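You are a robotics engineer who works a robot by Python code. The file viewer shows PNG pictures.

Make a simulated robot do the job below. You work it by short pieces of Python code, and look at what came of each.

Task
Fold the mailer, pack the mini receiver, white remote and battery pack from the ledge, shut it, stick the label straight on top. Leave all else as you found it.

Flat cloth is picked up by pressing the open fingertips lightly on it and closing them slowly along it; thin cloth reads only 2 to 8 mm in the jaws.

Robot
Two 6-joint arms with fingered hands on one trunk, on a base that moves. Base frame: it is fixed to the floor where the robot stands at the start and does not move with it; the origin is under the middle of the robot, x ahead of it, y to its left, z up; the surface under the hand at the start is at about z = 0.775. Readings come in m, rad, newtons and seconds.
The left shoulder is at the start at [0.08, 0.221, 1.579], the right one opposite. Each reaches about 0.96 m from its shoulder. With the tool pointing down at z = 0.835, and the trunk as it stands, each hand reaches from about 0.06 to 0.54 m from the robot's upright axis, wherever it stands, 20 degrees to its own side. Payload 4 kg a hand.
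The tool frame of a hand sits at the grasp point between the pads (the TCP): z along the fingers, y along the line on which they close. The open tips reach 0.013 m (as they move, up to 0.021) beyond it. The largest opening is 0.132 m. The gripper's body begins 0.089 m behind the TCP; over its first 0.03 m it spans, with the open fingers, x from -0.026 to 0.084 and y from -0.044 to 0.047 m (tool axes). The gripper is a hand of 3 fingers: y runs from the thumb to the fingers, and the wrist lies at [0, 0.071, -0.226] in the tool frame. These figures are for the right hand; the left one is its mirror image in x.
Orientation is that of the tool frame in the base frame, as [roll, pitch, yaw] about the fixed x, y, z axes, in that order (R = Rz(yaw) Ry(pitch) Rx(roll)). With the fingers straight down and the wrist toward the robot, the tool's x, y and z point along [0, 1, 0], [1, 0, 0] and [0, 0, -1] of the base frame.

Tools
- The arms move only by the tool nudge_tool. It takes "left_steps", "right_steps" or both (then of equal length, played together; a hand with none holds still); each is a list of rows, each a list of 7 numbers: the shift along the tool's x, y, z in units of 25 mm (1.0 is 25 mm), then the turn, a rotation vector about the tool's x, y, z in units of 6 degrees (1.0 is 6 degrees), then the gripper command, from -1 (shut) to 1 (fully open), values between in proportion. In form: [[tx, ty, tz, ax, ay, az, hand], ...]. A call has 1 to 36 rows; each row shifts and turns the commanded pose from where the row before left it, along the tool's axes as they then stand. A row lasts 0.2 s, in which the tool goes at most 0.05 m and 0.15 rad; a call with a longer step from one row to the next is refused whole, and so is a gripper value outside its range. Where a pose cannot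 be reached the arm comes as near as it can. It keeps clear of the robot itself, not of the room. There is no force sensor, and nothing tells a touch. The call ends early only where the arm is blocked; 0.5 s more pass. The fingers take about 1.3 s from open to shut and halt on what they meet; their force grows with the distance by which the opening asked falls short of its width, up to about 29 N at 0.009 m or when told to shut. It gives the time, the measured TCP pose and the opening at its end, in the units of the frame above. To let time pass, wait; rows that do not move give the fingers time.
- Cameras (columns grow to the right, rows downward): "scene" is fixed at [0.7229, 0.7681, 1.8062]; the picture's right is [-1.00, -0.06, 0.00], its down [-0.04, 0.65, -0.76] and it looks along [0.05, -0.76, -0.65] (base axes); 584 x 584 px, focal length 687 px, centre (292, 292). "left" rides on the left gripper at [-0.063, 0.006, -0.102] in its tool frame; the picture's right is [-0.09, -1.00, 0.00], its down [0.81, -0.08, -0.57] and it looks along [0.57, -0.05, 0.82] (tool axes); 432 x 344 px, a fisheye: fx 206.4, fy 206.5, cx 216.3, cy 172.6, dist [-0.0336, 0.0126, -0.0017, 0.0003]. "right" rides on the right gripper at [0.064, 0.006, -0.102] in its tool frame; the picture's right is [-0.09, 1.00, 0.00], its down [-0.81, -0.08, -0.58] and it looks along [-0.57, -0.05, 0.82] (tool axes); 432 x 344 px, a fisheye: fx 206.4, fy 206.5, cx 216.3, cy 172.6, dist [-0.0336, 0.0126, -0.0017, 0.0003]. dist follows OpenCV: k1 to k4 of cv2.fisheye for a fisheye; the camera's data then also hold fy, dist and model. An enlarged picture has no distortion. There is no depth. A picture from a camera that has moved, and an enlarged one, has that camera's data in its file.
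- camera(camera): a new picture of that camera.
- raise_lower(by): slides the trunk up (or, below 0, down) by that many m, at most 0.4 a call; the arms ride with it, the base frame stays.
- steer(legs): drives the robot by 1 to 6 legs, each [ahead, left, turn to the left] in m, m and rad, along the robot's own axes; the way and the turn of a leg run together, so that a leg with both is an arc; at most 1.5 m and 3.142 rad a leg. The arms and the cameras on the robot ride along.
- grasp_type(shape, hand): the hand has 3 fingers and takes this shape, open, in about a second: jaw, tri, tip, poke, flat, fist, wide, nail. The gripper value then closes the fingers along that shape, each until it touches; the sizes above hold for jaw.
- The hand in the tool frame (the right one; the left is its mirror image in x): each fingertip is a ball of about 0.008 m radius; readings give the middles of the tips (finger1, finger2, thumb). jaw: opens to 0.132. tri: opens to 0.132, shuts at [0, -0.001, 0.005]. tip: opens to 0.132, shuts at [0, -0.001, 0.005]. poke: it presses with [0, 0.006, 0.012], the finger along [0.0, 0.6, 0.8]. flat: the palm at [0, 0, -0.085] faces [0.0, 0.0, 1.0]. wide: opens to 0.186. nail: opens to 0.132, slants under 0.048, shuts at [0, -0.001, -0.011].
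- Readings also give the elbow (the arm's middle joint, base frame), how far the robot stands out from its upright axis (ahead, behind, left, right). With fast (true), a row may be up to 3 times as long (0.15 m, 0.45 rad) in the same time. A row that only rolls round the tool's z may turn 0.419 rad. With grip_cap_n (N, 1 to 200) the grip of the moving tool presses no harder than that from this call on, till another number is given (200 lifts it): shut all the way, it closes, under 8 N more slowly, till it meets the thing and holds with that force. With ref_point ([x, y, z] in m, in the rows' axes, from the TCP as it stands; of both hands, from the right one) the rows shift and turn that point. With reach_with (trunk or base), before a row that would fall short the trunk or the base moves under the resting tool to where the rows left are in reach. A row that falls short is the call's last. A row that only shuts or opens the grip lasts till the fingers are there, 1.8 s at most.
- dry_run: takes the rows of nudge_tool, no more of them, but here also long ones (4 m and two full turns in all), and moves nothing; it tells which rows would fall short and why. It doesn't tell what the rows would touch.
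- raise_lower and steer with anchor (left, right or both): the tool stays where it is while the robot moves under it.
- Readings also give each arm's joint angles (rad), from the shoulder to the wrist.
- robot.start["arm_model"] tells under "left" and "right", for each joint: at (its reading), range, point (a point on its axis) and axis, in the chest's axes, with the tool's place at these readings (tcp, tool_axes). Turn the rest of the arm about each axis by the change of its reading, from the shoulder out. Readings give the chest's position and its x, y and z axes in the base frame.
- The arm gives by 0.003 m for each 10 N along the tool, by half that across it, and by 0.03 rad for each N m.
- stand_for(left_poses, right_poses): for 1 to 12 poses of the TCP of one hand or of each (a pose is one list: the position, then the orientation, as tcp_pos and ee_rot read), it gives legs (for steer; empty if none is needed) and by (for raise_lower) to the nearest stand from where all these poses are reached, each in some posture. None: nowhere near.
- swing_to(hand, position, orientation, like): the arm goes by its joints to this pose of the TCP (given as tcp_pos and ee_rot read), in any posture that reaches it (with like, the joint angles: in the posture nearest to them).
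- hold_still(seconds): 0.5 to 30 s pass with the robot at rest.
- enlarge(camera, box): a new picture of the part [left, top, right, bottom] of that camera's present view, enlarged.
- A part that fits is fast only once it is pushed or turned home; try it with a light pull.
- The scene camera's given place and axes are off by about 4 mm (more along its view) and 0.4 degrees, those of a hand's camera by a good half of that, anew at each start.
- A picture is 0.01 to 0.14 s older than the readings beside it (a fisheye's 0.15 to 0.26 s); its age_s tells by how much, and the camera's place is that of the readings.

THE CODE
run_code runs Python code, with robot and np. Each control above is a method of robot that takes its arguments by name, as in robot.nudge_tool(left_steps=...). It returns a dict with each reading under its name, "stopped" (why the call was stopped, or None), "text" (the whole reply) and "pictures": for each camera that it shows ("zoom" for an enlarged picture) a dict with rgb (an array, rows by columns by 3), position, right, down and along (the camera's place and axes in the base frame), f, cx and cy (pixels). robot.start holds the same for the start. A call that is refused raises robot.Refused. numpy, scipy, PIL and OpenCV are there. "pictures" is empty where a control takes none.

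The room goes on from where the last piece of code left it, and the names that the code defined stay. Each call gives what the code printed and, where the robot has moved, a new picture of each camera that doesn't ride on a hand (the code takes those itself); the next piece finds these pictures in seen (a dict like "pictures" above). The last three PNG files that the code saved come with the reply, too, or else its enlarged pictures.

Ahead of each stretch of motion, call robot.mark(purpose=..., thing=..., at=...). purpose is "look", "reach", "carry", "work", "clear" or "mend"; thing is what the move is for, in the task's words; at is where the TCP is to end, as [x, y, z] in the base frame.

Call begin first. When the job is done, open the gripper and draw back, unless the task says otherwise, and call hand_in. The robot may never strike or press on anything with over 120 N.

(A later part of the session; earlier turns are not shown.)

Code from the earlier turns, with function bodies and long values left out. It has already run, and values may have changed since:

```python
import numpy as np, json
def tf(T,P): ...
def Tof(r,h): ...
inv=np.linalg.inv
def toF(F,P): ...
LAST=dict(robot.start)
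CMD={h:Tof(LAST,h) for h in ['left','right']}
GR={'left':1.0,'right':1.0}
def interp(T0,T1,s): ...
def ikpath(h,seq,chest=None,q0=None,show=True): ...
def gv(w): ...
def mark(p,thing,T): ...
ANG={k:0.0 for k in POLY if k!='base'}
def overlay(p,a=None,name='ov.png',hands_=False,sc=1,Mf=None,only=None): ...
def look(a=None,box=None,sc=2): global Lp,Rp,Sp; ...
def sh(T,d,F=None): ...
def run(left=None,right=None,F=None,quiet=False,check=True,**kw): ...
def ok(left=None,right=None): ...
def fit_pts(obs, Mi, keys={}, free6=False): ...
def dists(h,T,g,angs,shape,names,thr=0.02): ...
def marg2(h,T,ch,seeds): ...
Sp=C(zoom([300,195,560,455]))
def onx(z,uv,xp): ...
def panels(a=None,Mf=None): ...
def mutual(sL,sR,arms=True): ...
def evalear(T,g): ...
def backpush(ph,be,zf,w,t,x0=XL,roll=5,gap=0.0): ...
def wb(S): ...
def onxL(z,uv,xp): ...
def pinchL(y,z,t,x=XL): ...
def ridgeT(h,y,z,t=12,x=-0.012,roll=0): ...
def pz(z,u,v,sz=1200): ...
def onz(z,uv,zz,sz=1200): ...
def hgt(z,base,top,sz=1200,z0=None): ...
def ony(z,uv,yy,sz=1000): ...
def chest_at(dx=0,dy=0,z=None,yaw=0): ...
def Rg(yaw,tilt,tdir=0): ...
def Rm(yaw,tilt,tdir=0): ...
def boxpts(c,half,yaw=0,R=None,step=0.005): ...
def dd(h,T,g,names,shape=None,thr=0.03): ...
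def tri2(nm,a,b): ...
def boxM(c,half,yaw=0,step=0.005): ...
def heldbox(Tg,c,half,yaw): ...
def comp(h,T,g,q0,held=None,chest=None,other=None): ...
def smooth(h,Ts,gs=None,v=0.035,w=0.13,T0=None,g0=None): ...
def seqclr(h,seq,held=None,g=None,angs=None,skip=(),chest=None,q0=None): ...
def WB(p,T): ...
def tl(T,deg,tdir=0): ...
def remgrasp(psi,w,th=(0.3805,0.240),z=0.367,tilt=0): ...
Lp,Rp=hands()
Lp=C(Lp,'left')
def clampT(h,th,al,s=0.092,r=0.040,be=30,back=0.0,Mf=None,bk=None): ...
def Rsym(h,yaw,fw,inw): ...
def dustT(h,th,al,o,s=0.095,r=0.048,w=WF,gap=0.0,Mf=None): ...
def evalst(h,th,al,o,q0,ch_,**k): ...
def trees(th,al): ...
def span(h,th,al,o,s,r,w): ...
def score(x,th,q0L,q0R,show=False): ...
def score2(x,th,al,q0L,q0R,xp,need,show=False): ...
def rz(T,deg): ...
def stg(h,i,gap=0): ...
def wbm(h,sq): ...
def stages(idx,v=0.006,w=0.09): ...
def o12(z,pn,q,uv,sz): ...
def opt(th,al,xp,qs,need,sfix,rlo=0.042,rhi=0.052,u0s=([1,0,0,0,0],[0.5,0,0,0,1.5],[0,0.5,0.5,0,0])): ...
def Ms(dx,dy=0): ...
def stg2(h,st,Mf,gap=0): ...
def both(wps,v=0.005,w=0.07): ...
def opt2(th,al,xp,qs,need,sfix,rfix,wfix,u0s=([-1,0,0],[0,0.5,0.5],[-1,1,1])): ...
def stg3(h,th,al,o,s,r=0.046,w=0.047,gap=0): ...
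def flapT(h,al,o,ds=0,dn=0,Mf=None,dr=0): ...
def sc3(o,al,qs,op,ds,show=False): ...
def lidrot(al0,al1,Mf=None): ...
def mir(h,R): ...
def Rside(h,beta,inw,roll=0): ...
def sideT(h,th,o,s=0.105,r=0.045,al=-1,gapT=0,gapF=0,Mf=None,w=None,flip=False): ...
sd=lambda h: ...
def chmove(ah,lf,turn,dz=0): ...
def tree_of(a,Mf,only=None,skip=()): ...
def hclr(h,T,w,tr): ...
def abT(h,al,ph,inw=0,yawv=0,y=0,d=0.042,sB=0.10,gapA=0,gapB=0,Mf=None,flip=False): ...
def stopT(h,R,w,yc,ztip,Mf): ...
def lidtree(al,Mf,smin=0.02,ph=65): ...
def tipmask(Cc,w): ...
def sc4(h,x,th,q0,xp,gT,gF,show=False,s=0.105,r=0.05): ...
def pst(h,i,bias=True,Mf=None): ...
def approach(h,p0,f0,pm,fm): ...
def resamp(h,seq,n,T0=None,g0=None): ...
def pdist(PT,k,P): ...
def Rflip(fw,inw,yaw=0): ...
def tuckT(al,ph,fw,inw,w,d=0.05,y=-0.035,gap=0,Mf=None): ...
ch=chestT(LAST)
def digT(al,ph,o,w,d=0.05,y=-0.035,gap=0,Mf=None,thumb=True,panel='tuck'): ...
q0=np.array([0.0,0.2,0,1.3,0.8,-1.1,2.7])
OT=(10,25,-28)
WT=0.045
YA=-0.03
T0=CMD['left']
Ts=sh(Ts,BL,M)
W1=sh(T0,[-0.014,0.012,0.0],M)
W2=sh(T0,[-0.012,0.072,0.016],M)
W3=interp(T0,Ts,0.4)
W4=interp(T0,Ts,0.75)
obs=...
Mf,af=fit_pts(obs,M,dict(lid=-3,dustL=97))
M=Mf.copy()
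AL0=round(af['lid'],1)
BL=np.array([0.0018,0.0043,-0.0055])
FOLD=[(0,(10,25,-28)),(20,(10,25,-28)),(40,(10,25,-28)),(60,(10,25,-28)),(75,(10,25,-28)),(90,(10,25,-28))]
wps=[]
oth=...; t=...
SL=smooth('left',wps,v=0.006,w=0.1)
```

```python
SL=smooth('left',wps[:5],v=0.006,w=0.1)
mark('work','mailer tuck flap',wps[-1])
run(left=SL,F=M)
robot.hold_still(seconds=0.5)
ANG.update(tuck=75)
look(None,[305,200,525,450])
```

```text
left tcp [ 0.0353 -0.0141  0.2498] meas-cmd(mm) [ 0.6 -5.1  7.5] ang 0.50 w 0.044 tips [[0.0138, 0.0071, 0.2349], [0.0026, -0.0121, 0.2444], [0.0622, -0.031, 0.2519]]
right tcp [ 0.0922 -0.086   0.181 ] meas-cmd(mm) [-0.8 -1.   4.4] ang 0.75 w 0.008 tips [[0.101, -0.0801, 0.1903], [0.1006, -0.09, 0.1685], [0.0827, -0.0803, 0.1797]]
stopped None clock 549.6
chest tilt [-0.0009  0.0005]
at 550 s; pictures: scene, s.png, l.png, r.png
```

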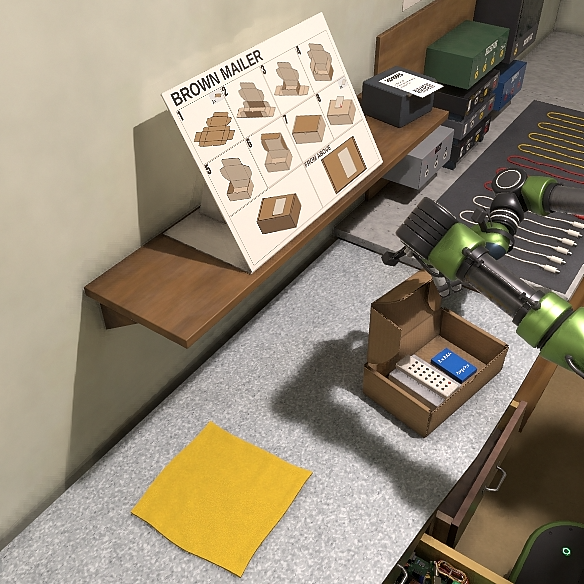

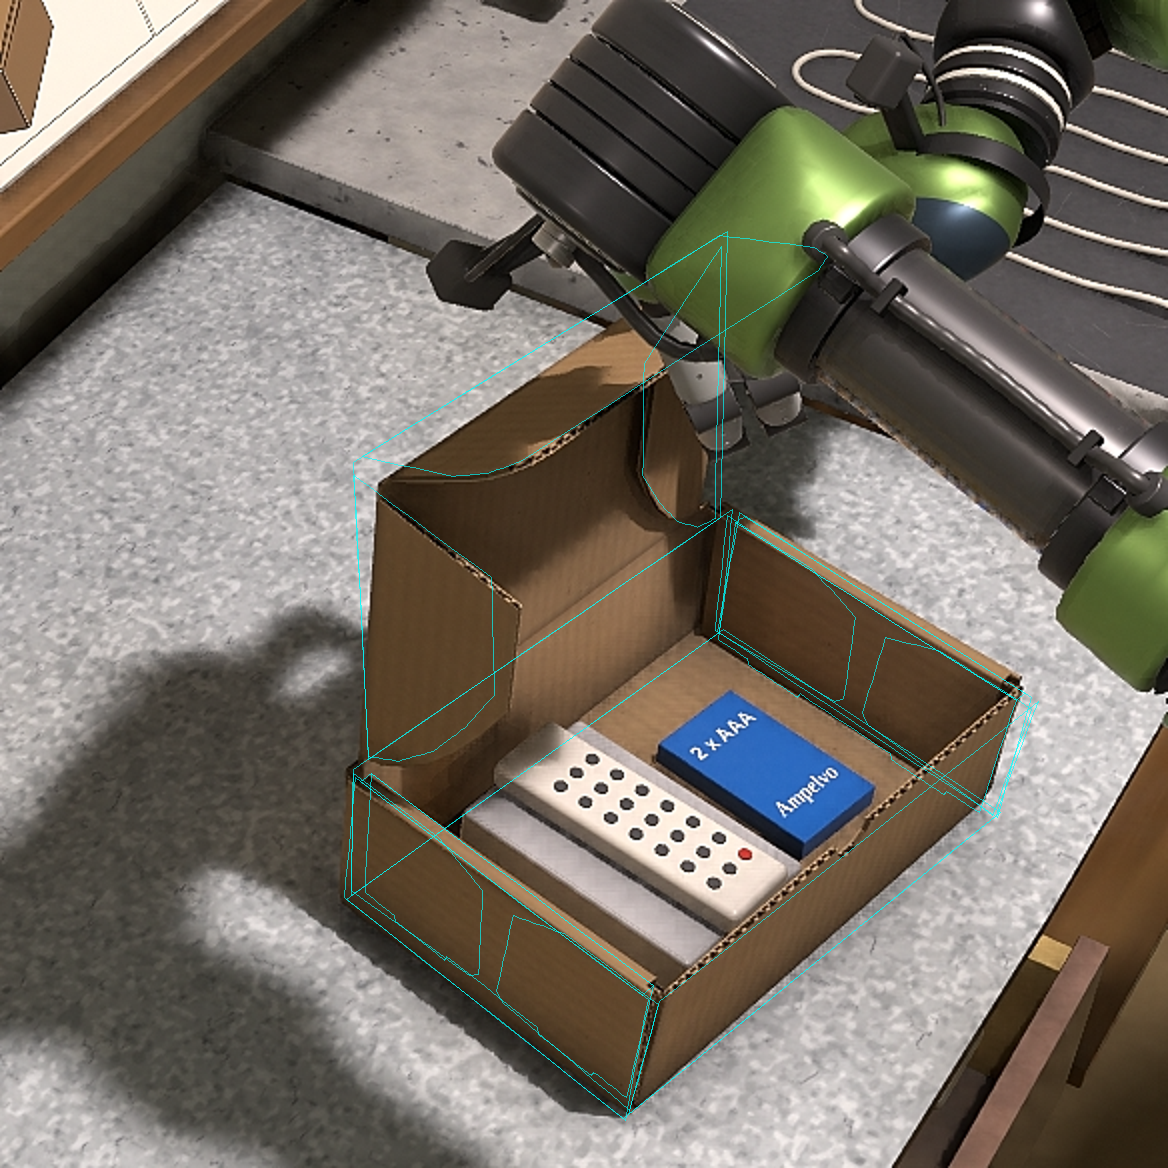

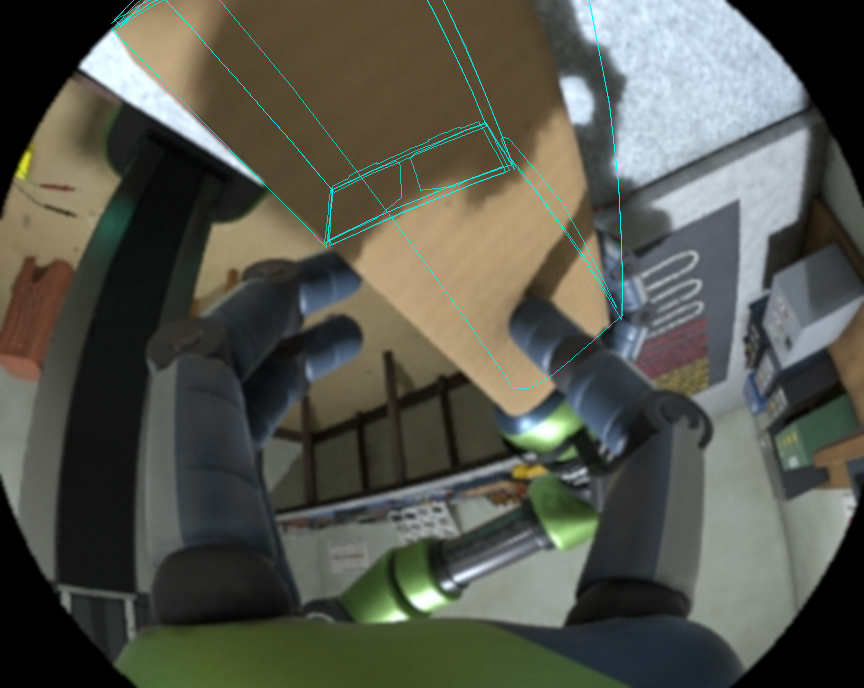

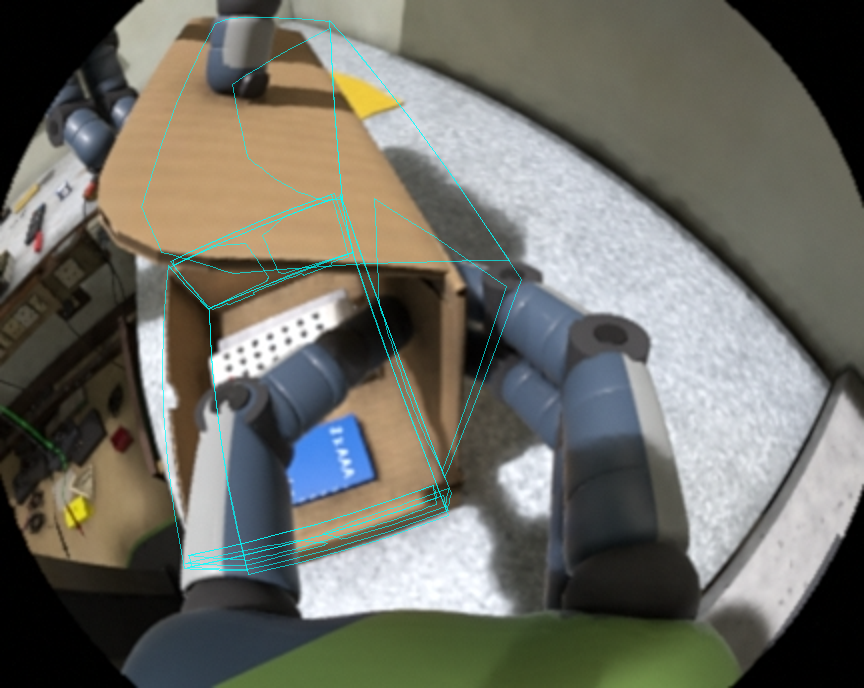

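```python
obs=[(Sp,'base',(-0.0775,0.1245,-0.0015),(625/2,1115/2)),(Sp,'front',(-0.1495,0.1215),(659/2,996/2)),(Sp,'front',(-0.1495,-0.118),(1020/2,686/2)),(Sp,'lid',(0.2985,0.1125),(378/2,485/2)),
(Sp,'base',(0.075,-0.113),(698/2,633/2)),(Sp,'base',(0.0775,0.1245,-0.0015),(345/2,900/2)),(Sp,'base',(-0.0775,-0.121,-0.0015),(985/2,800/2)),(Sp,'dustL',(0.27,0.1765),(521/2,606/2)),
(Rp,'lid',(0.2985,-0.109),(456/2,270/2)),(Rp,'tuck',(0.3655,-0.088),(99/2,205/2)),(Rp,'tuck',(0.348,-0.1075),(160/2,256/2)),(Sp,'tuck',(0.3655,0.088),(528/2,466/2)),(Rp,'lid',(0.2985,0.1125),(305/2,32/2))]
Mf,af=fit_pts(obs,M,dict(lid=2,tuck=65));print(np.round(inv(M)@Mf,4))
for h in ('left','right'): print(h,tf(inv(panels(af,Mf)['lid' if h=='right' else 'tuck']),tf(Tof(LAST,h),LAST[h+'_fingertips'])).round(4).tolist())
overlay(Sp,af,'s.png',sc=2,Mf=Mf);overlay(Rp,af,'r.png',sc=2,Mf=Mf);overlay(Lp,af,'l.png',sc=2,Mf=Mf)
```

```text
res [[1.0, 1.3], [-0.2, -0.9], [-0.9, 2.7], [1.8, -0.9], [-1.3, 0.3], [-2.7, 0.5], [0.1, 3.7], [-2.1, -0.7], [-0.0, -0.0], [-2.3, -1.3], [7.8, 7.3], [10.2, -0.2], [-1.7, -3.4]] (array([-0.0357, -0.1237,  0.002 ]), np.float64(-12.71)) [-0. -0. -0.] {'lid': np.float64(2.0), 'tuck': np.float64(63.0)}
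[[ 0.9996 -0.0274  0.      0.0044]
 [ 0.0274  0.9996  0.     -0.0003]
 [ 0.      0.      1.      0.    ]
 [ 0.      0.      0.      1.    ]]
left [[0.3724, 0.0071, 0.0258], [0.3872, -0.0117, 0.0231], [0.3391, -0.0323, -0.012]]
right [[0.2674, -0.0825, -0.0087], [0.2455, -0.0923, -0.0089], [0.2561, -0.0821, 0.0092]]
at 550 s; pictures: s.png, r.png, l.png
```

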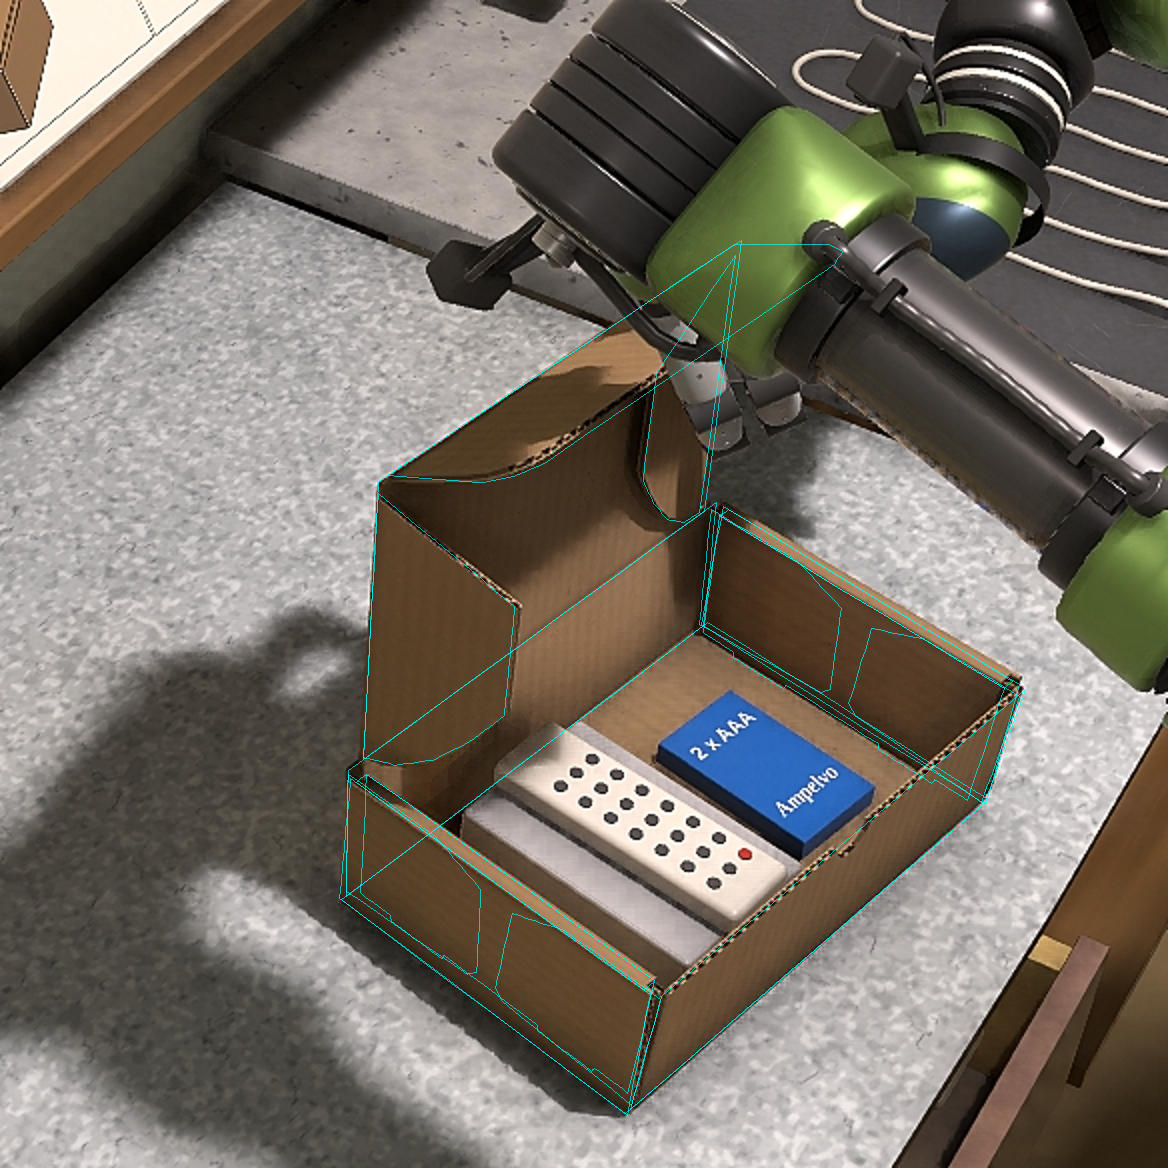

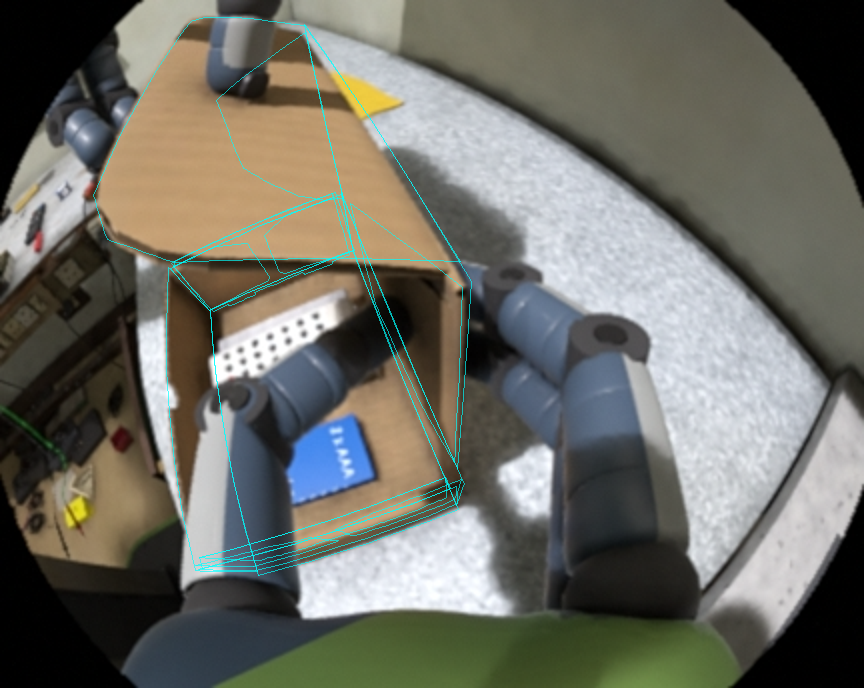

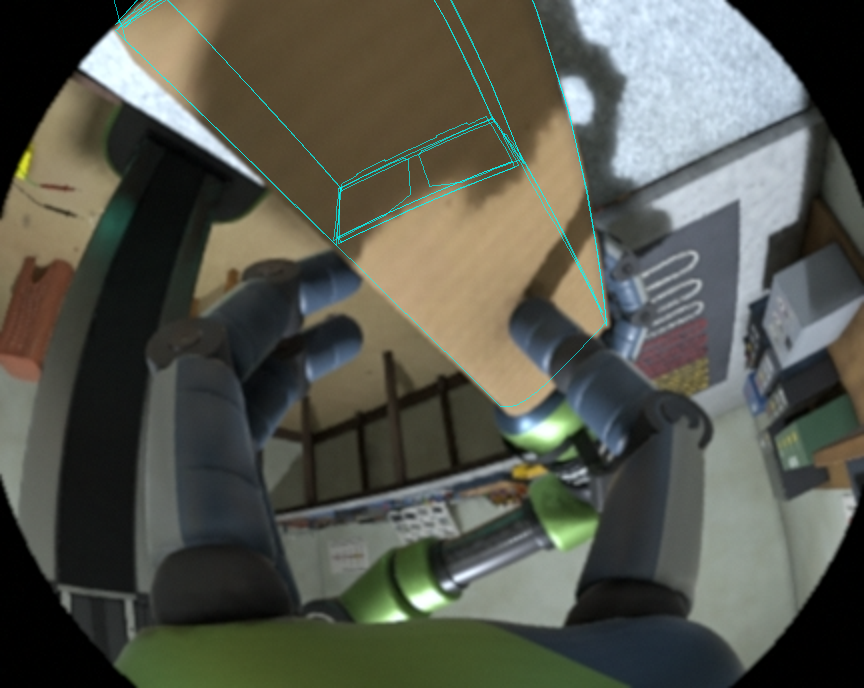

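```python
M=Mf.copy();PTC={};ANG.update(lid=2,tuck=63,dustL=97,dustR=170)
BL=np.array([0.0,0.005,-0.0072])
T,t,oth=digT(2,63,OT,WT,0.0406,YA-0.002);print(toF(M,sh(T,BL,M)[:3,3]),toF(M,CMD['left'][:3,3]))
st=[(3,78,0.039),(4,93,0.038)]
w1=[sh(digT(a,p,OT,WT,d,YA-0.002)[0],BL,M) for a,p,d in st];print([toF(M,T[:3,3]) for T in w1],[digT(a,p,OT,WT,d,YA-0.002)[1:] for a,p,d in st])
SL=smooth('left',w1,v=0.005,w=0.1);print(len(SL),ok(left=SL))
mark('work','mailer tuck flap',w1[-1])
run(left=SL,F=M)
robot.hold_still(seconds=0.5)
ANG.update(lid=4,tuck=93)
look(None,[305,200,525,450])
```

```text
[ 0.0283 -0.0103  0.2408] [ 0.03   -0.0095  0.2423]
[array([ 0.0212, -0.0103,  0.2327]), array([ 0.0154, -0.0103,  0.2241])] [(np.float64(0.01136056459952198), np.float64(0.012480876398304145)), (np.float64(0.013154052139848802), np.float64(0.010760906701546908))]
['every row is in reach']
5 True
left tcp [ 0.0161 -0.0155  0.231 ] meas-cmd(mm) [ 0.8 -5.3  6.9] ang 0.15 w 0.0443 tips [[-0.0055, 0.0057, 0.2163], [-0.0166, -0.0135, 0.2258], [0.042, -0.0315, 0.2327]]
right tcp [ 0.0842 -0.0894  0.1792] meas-cmd(mm) [-2.  -2.3  2.6] ang 0.66 w 0.0093 tips [[0.0932, -0.0837, 0.1885], [0.0926, -0.0936, 0.1667], [0.0749, -0.0833, 0.1779]]
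stopped None clock 551.7
chest tilt [-0.0013  0.0002]
at 552 s; pictures: scene, s.png, l.png, r.png
```

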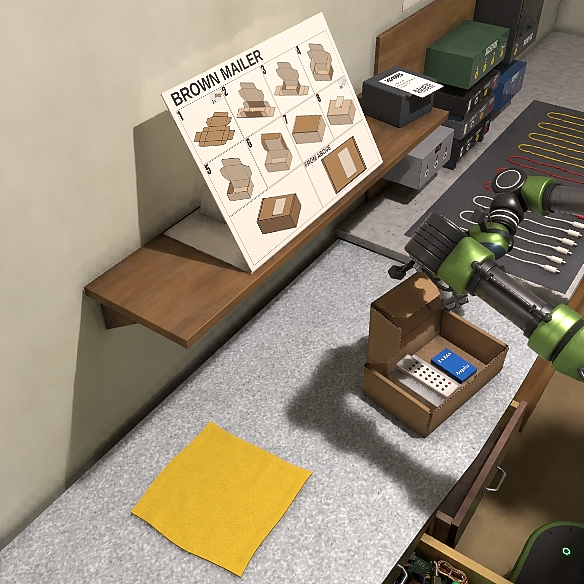

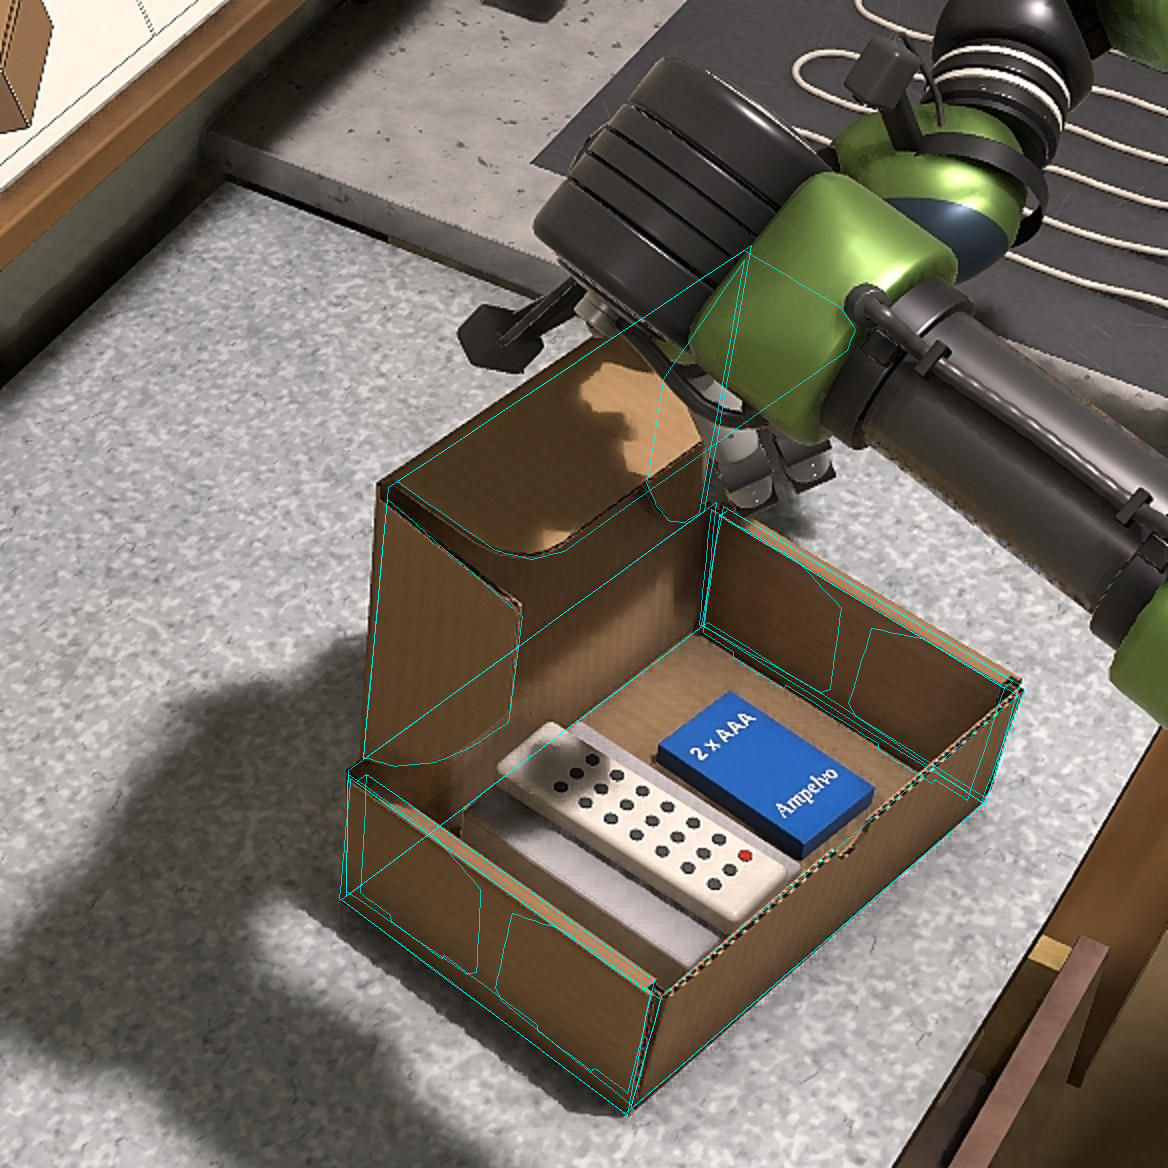

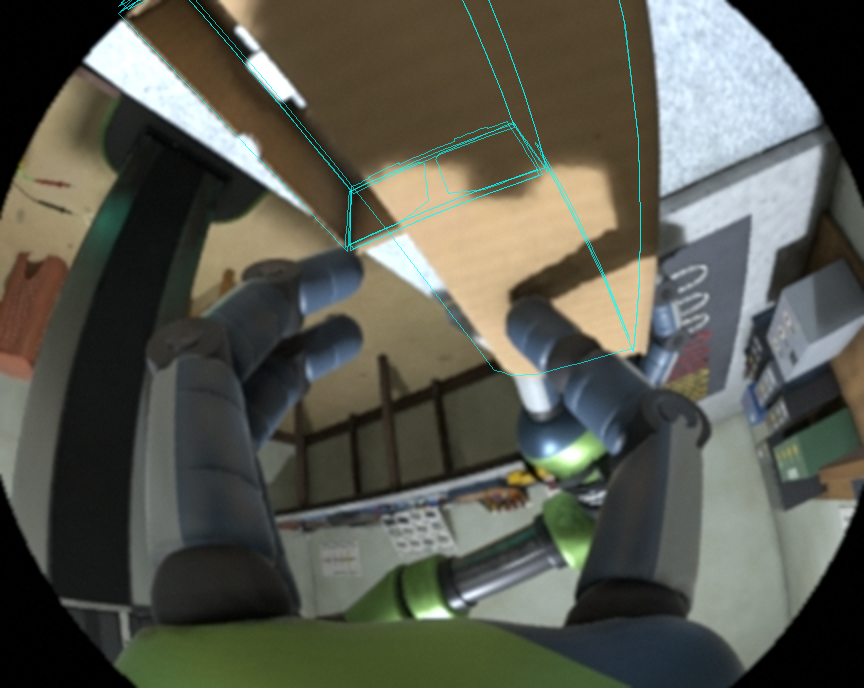

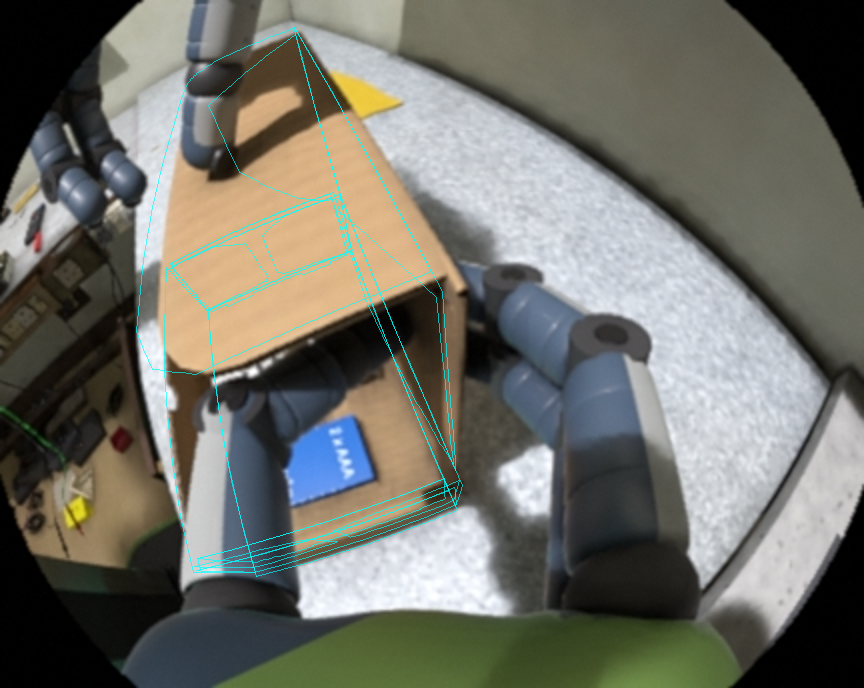

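```python
ANG.update(lid=2,tuck=94)
KN=[(2,94),(10,76),(22,66),(36,62),(48,61),(58,61)]
als=np.r_[np.linspace(2,10,5)[1:],np.linspace(10,58,17)[1:]]
SL=[];SR=[]
for a in als:
    p=np.interp(a,*zip(*KN));fw=np.interp(a,[2,58],[10,6]);T,t,oth=digT(a,p,(fw,25,-28),WT,0.042,YA-0.002);SL.append((sh(T,BL,M),GR['left']));SR.append((lidrot(2,a)@CMD['right'],-1))
print(toF(M,SL[0][0][:3,3]),toF(M,SL[-1][0][:3,3]),t,oth)
ikpath('left',SL);ikpath('right',SR);print(ok(left=SL,right=SR),mutual(SL,[(T,-0.9) for T,g in SR]))
Tr=lidrot(2,58)@Tof(LAST,'right');print(list(dists('right',Tr,gv(0.004),{'lid':58,'tuck':61},None,['spR','outR','inR','front','tuck','back'],0.04).items())[:6])
from scipy.optimize import brentq
def ab2(al,ph,w,d=0.038,inw=25,yaw=-28,y=-0.01,gapA=0,gapB=0,Mf=None):
    f=lambda fw: digT(al,ph,(fw,inw,yaw),w,d,y,gap=gapA,thumb=False,Mf=Mf)[2]-gapB
    fs=np.arange(70,-40,-4.0);v=[f(x) for x in fs];i=next(k for k in range(len(fs)) if v[k]<0);fw=brentq(f,fs[i],fs[i-1],xtol=0.05)
    T,t,oth=digT(al,ph,(fw,inw,yaw),w,d,y,gap=gapA,thumb=False,Mf=Mf);PT=panels({'lid':al,'tuck':ph},Mf)
    return T,fw,tf(inv(PT['lid']),tf(T,[0,-w/2-0.0095,0.0043]))-[0.1495,0,0],tf(inv(PT['tuck']),tf(T,[[x,w/2+0.008,0.005] for x in (0.012,-0.012)]))-[0.2985,0,0]
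for al,ph,w in ((58,60,0.066),(60,80,0.062),(62,99,0.056),(72,99,0.056),(79,96,0.056)):
    T,fw,tb,ta=ab2(al,ph,w);m,j,q=marg2('left',T,ch,[q0]);print(al,ph,toF(M,T[:3,3]),'fw %.0f'%fw,tb.round(3),ta.round(3).tolist(),'m %.2f(%d)'%(m,j),q.round(1))
```

```text
[ 0.0121 -0.0103  0.2262] [-0.1107 -0.0103  0.149 ] 0.01434580733866556 0.02515748561685803
left 20 rows; max err 0.0000 margins [1.67 0.97 0.77 2.06 0.81 0.32] maxstep 0.02 q_end [-0.19 -0.18  0.    1.74  0.8  -1.08  2.56]
right 20 rows; max err 0.0000 margins [1.7  1.05 0.85 1.68 0.24 1.83] maxstep 0.08 q_end [ 0.14 -0.11  0.    1.16  1.18 -1.2  -1.18]
['every row is in reach']
True [56, 58, 60, 61, 63, 64, 65, 66, 67, 67, 68, 69, 70, 70, 71, 71, 72, 72, 73, 73]
[('t1-spR', 14), ('t1-inR', 14), ('t1-outR', 16), ('t2-spR', 16), ('t2-inR', 16), ('t2-outR', 19)]
58 60 [-0.0427 -0.0275  0.1584] fw -8 [ 0.116 -0.049 -0.009] [[0.04, -0.02, -0.022], [0.036, -0.0, -0.01]] m 0.18(7) [-0.3  0.1  0.   1.5  0.6 -1.2  2.8]
60 80 [-0.0454 -0.0263  0.1476] fw 4 [ 0.117 -0.047 -0.009] [[0.038, -0.019, -0.024], [0.038, -0.001, -0.009]] m 0.37(7) [-0.2  0.   0.   1.6  0.7 -1.1  2.6]
62 99 [-0.0447 -0.0239  0.1371] fw 15 [ 0.117 -0.043 -0.009] [[0.036, -0.019, -0.025], [0.04, -0.001, -0.009]] m 0.64(7) [-0.2 -0.1  0.   1.5  1.  -1.   2.4]
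72 99 [-0.0532 -0.0228  0.1138] fw 23 [ 0.116 -0.041 -0.009] [[0.035, -0.019, -0.025], [0.041, -0.001, -0.009]] m 0.96(7) [-0.1 -0.1  0.   1.5  1.2 -0.9  2. ]
79 96 [-0.0583 -0.022   0.0977] fw 28 [ 0.116 -0.04  -0.009] [[0.035, -0.018, -0.025], [0.041, -0.002, -0.009]] m 1.03(2) [-0.1 -0.1  0.   1.4  1.4 -0.9  1.8]
at 552 s; pictures: scene
```

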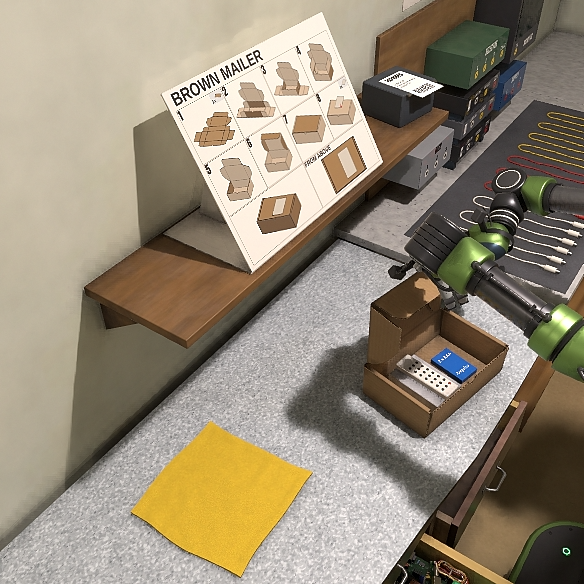

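```python
KN=[(2,94),(10,76),(22,66),(36,62),(54,61)]
als=np.r_[np.linspace(2,10,5)[1:],np.linspace(10,54,16)[1:]]
SL=[];SR=[]
for a in als:
    p=np.interp(a,*zip(*KN));fw=np.interp(a,[2,54],[10,4]);T,t,oth=digT(a,p,(fw,25,-28),WT,0.042,YA-0.002);SL.append((sh(T,BL,M),GR['left']));SR.append((lidrot(2,a)@CMD['right'],-1))
mark('work','mailer lid',SL[-1][0])
run(left=SL,right=SR,F=M,grip_cap_n=22)
robot.hold_still(seconds=0.5)
ANG.update(lid=54,tuck=61)
look(None,[305,200,525,450])
```

```text
left tcp [-0.1062 -0.0127  0.1657] meas-cmd(mm) [-1.7 -2.4  4.3] ang 0.24 w 0.0463 tips [[-0.1291, 0.0092, 0.1543], [-0.1393, -0.0105, 0.1639], [-0.0791, -0.0296, 0.1638]]
right tcp [ 0.0022 -0.0896  0.1444] meas-cmd(mm) [-0.4 -2.5  4.1] ang 0.38 w 0.0084 tips [[0.0016, -0.0846, 0.1585], [0.0175, -0.0946, 0.1435], [-0.0018, -0.0843, 0.1368]]
stopped None clock 556.8
chest tilt [-0.0008  0.    ]
at 557 s; pictures: scene, s.png, l.png, r.png
```

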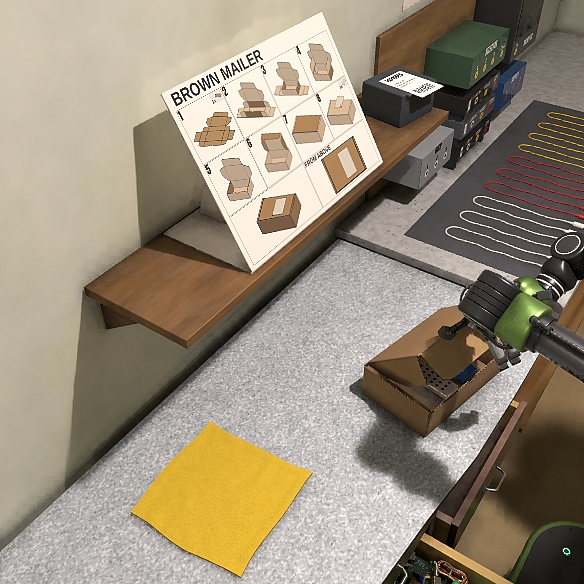

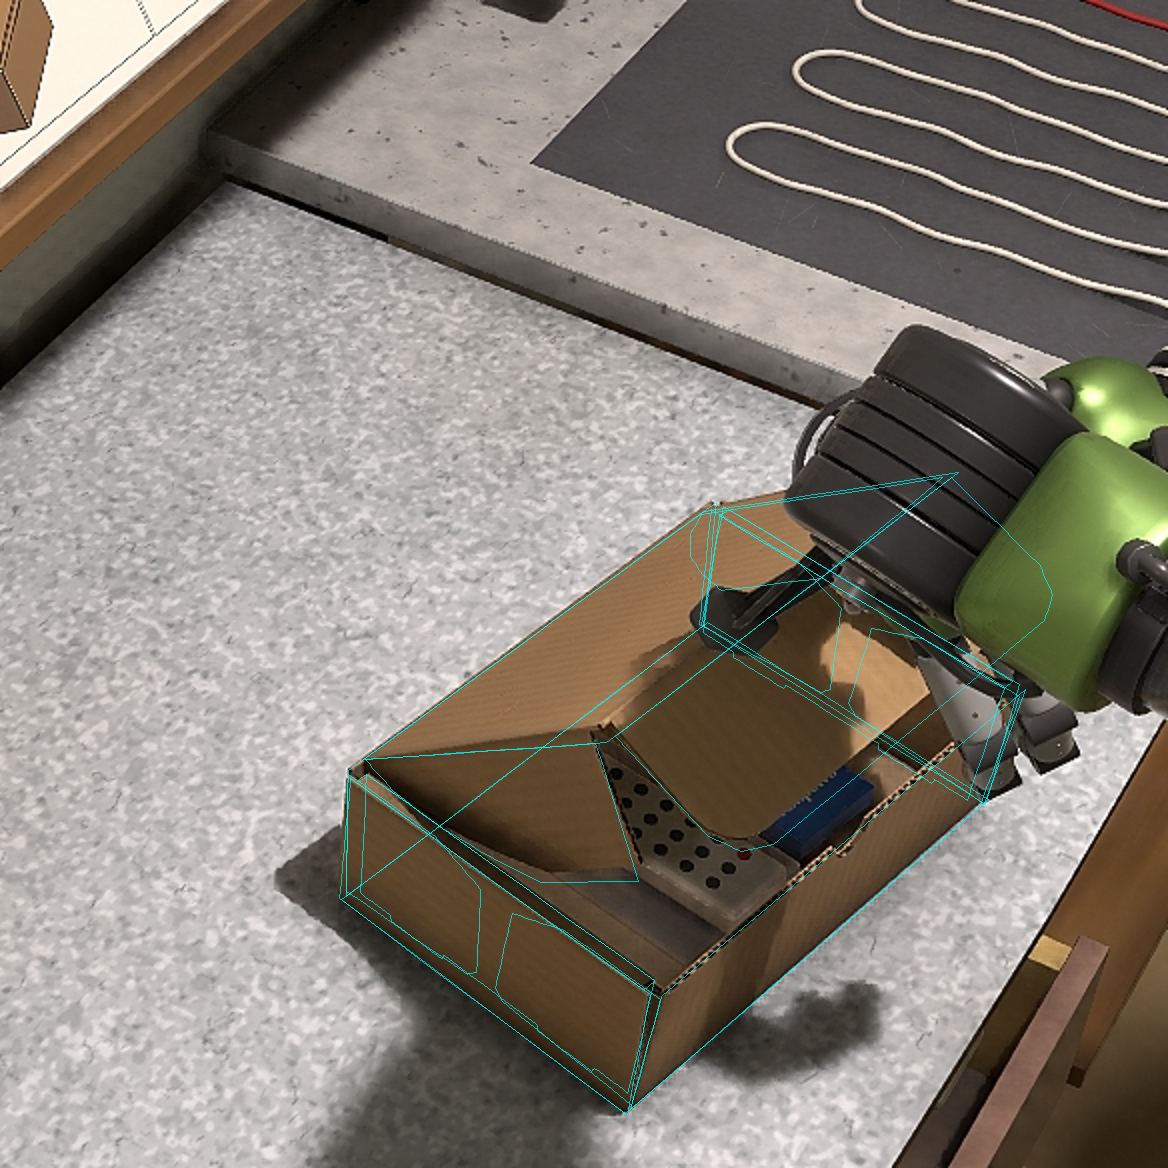

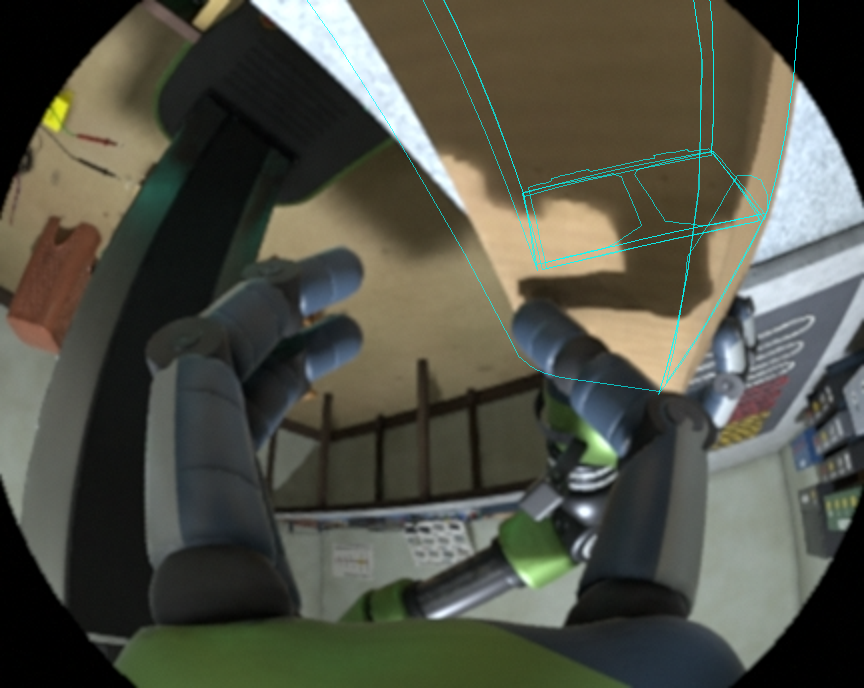

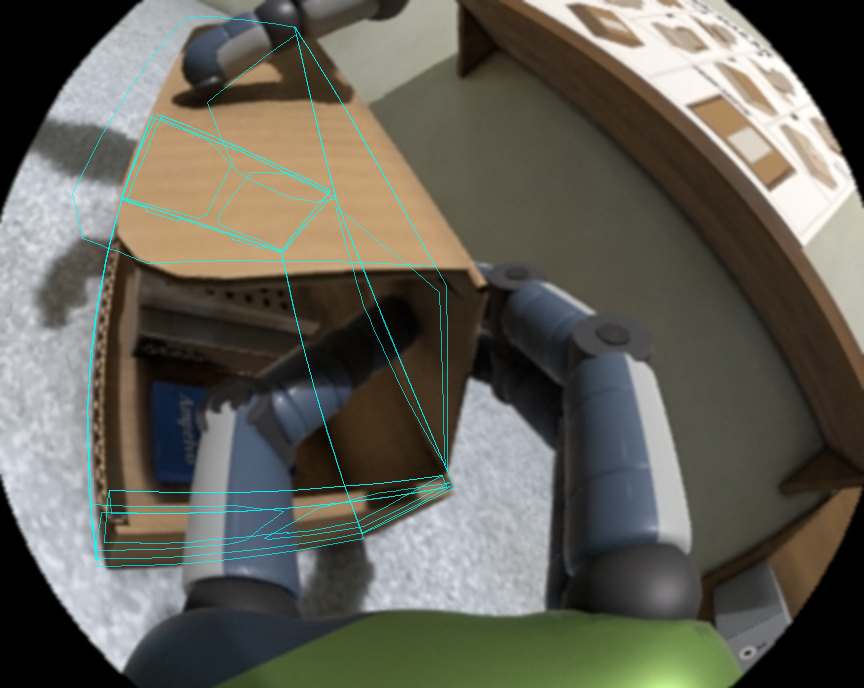

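```python
obs=[(Sp,'base',(-0.0775,0.1245,-0.0015),(625/2,1115/2)),(Sp,'front',(-0.1495,0.1215),(659/2,996/2)),(Sp,'lid',(0.2985,0.1125),(597/2,731/2)),
(Sp,'base',(0.0775,0.1245,-0.0015),(345/2,900/2)),(Sp,'back',(0.1495,-0.118),(712/2,503/2)),(Sp,'dustL',(0.27,0.1765),(643/2,867/2)),
(Rp,'lid',(0.2985,-0.109),(476/2,270/2)),(Rp,'tuck',(0.3655,-0.088),(117/2,238/2)),(Rp,'tuck',(0.348,-0.1075),(190/2,278/2)),(Sp,'tuck',(0.3655,0.088),(770/2,826/2)),(Rp,'lid',(0.2985,0.1125),(303/2,30/2)),(Rp,'front',(-0.1495,-0.118),(100/2,540/2))]
Mf,af=fit_pts(obs,M,dict(lid=51,tuck=65));print(np.round(inv(M)@Mf,4))
for h in ('left','right'): print(h,tf(inv(panels(af,Mf)['lid' if h=='right' else 'tuck']),tf(Tof(LAST,h),LAST[h+'_fingertips'])).round(4).tolist())
AL=round(af['lid'],1);ANG.update(lid=AL,tuck=53)
BL=np.array([0.0012,0.0035,-0.005])
Tl,fw,tb,ta=ab2(AL,58,0.068,d=0.036,yaw=-32,y=0.008);print(toF(M,Tl[:3,3]),fw,tb,ta,marg2('left',Tl,ch,[q0]))
Tl=sh(Tl,BL,M);T0=CMD['left']
W1=interp(T0,Tl,0.3);W1[:3,3]=tf(M,toF(M,T0[:3,3])+[0.012,0.002,0.028]);W2=interp(T0,Tl,0.8);W2[:3,3]=tf(M,toF(M,Tl[:3,3])+[-0.012,0,0.018])
SL=smooth('left',[W1,W2,Tl],[gv(0.052),gv(0.066),gv(0.068)],v=0.009,w=0.08)
print([(list(dists('left',sh(T,-BL,M),g,None,None,['lid','tuck'],0.03).items())+[0])[0] for T,g in SL]);print(ok(left=SL),mutual(SL,[(CMD['right'],-0.9)]))
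```

```text
res [[2.4, 0.2], [1.2, -2.1], [2.9, -1.4], [-2.1, 0.1], [0.3, 1.0], [-0.6, -1.7], [-1.2, 0.6], [-4.0, -12.8], [3.4, 1.1], [-4.6, 3.2], [0.5, -2.8], [0.3, -15.7]] (array([-0.0352, -0.125 ,  0.002 ]), np.float64(-12.34)) [ 0. -0. -0.] {'lid': np.float64(51.3), 'tuck': np.float64(67.6)}
[[ 1.     -0.0065  0.      0.0008]
 [ 0.0065  1.      0.     -0.0012]
 [ 0.      0.      1.      0.    ]
 [ 0.      0.      0.      1.    ]]
left [[0.3991, 0.0112, -0.0252], [0.4044, -0.0084, -0.0382], [0.35, -0.0279, -0.0129]]
right [[0.2674, -0.0834, -0.0079], [0.2456, -0.0935, -0.0076], [0.2552, -0.083, 0.0104]]
[-0.0302 -0.0123  0.1728] -15.0205920873661 [ 0.1149 -0.0356 -0.0095] [[ 0.0392 -0.0019 -0.0214]
 [ 0.0328  0.0179 -0.0095]] (np.float64(0.17716950598618064), np.int64(7), array([-0.284 ,  0.2316,  0.    ,  1.398 ,  0.5271, -1.3838,  2.8248]))
[('nail-tuck', -1), ('nail-tuck', 2), ('nail-tuck', 8), ('nail-tuck', 8), ('nail-tuck', 5), ('nail-tuck', 2), ('nail-lid', 0), ('ttip-lid', 3), ('ttip-lid', 7), ('ttip-lid', 9), ('ftipB-tuck', 6), ('ftipB-tuck', -1)]
['every row is in reach']
True [75, 76, 75, 70, 62, 55, 48, 41, 34, 29, 28, 27]
at 557 s; pictures: scene
```

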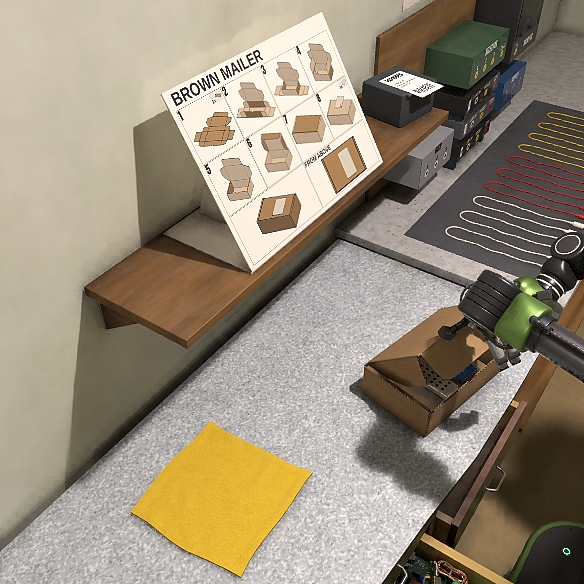

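```python
M=interp(M,Mf,0.5);PTC={}
Tl,fw,tb,ta=ab2(AL,58,0.070,d=0.042,yaw=-32,y=0.008);print(toF(M,Tl[:3,3]),fw,tb,ta)
Tl=sh(Tl,BL,M);T0=CMD['left']
W1=interp(T0,Tl,0.25);W1[:3,3]=tf(M,toF(M,T0[:3,3])+[0.013,0.002,0.034]);W2=interp(T0,Tl,0.75);W2[:3,3]=tf(M,toF(M,Tl[:3,3])+[-0.011,0,0.026])
SL=smooth('left',[W1,W2,Tl],[gv(0.054),gv(0.068),gv(0.070)],v=0.011,w=0.08)
print([(list(dists('left',sh(T,-BL,M),g,None,None,['lid','tuck'],0.03).items())+[0])[0] for T,g in SL]);print(ok(left=SL),mutual(SL,[(CMD['right'],-0.9)]))
mark('work','mailer lid',Tl)
run(left=SL,F=M)
robot.hold_still(seconds=0.5)
ANG.update(tuck=58)
look(None,[305,230,525,450])
```

```text
[-0.0349 -0.013   0.1735] -11.71323888637813 [ 0.1193 -0.0372 -0.0095] [[ 0.0454 -0.0018 -0.0217]
 [ 0.0386  0.0178 -0.0095]]
[('nail-tuck', 0), ('nail-tuck', 6), ('nail-tuck', 14), ('nail-tuck', 14), ('nail-tuck', 11), ('nail-lid', 8), ('nail-lid', 10), ('ttip-tuck', 14), ('ttip-lid', 14), ('nailB-tuck', 7), ('ftipB-tuck', -2)]
['every row is in reach']
True [76, 78, 77, 70, 61, 52, 43, 35, 28, 25, 26]
left tcp [-0.0354 -0.013   0.1728] meas-cmd(mm) [-1.7 -3.5  4.3] ang 0.52 w 0.0696 tips [[-0.0689, 0.0185, 0.1733], [-0.0771, -0.0023, 0.1814], [-0.0002, -0.0369, 0.1604]]
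right tcp [ 0.0013 -0.089   0.144 ] meas-cmd(mm) [-0.7 -2.5  3.7] ang 0.47 w 0.0084 tips [[0.0006, -0.084, 0.1581], [0.0165, -0.094, 0.1431], [-0.0028, -0.0837, 0.1364]]
stopped None clock 560.0
chest tilt [-0.0014  0.0003]
at 561 s; pictures: scene, s.png, l.png, r.png
```

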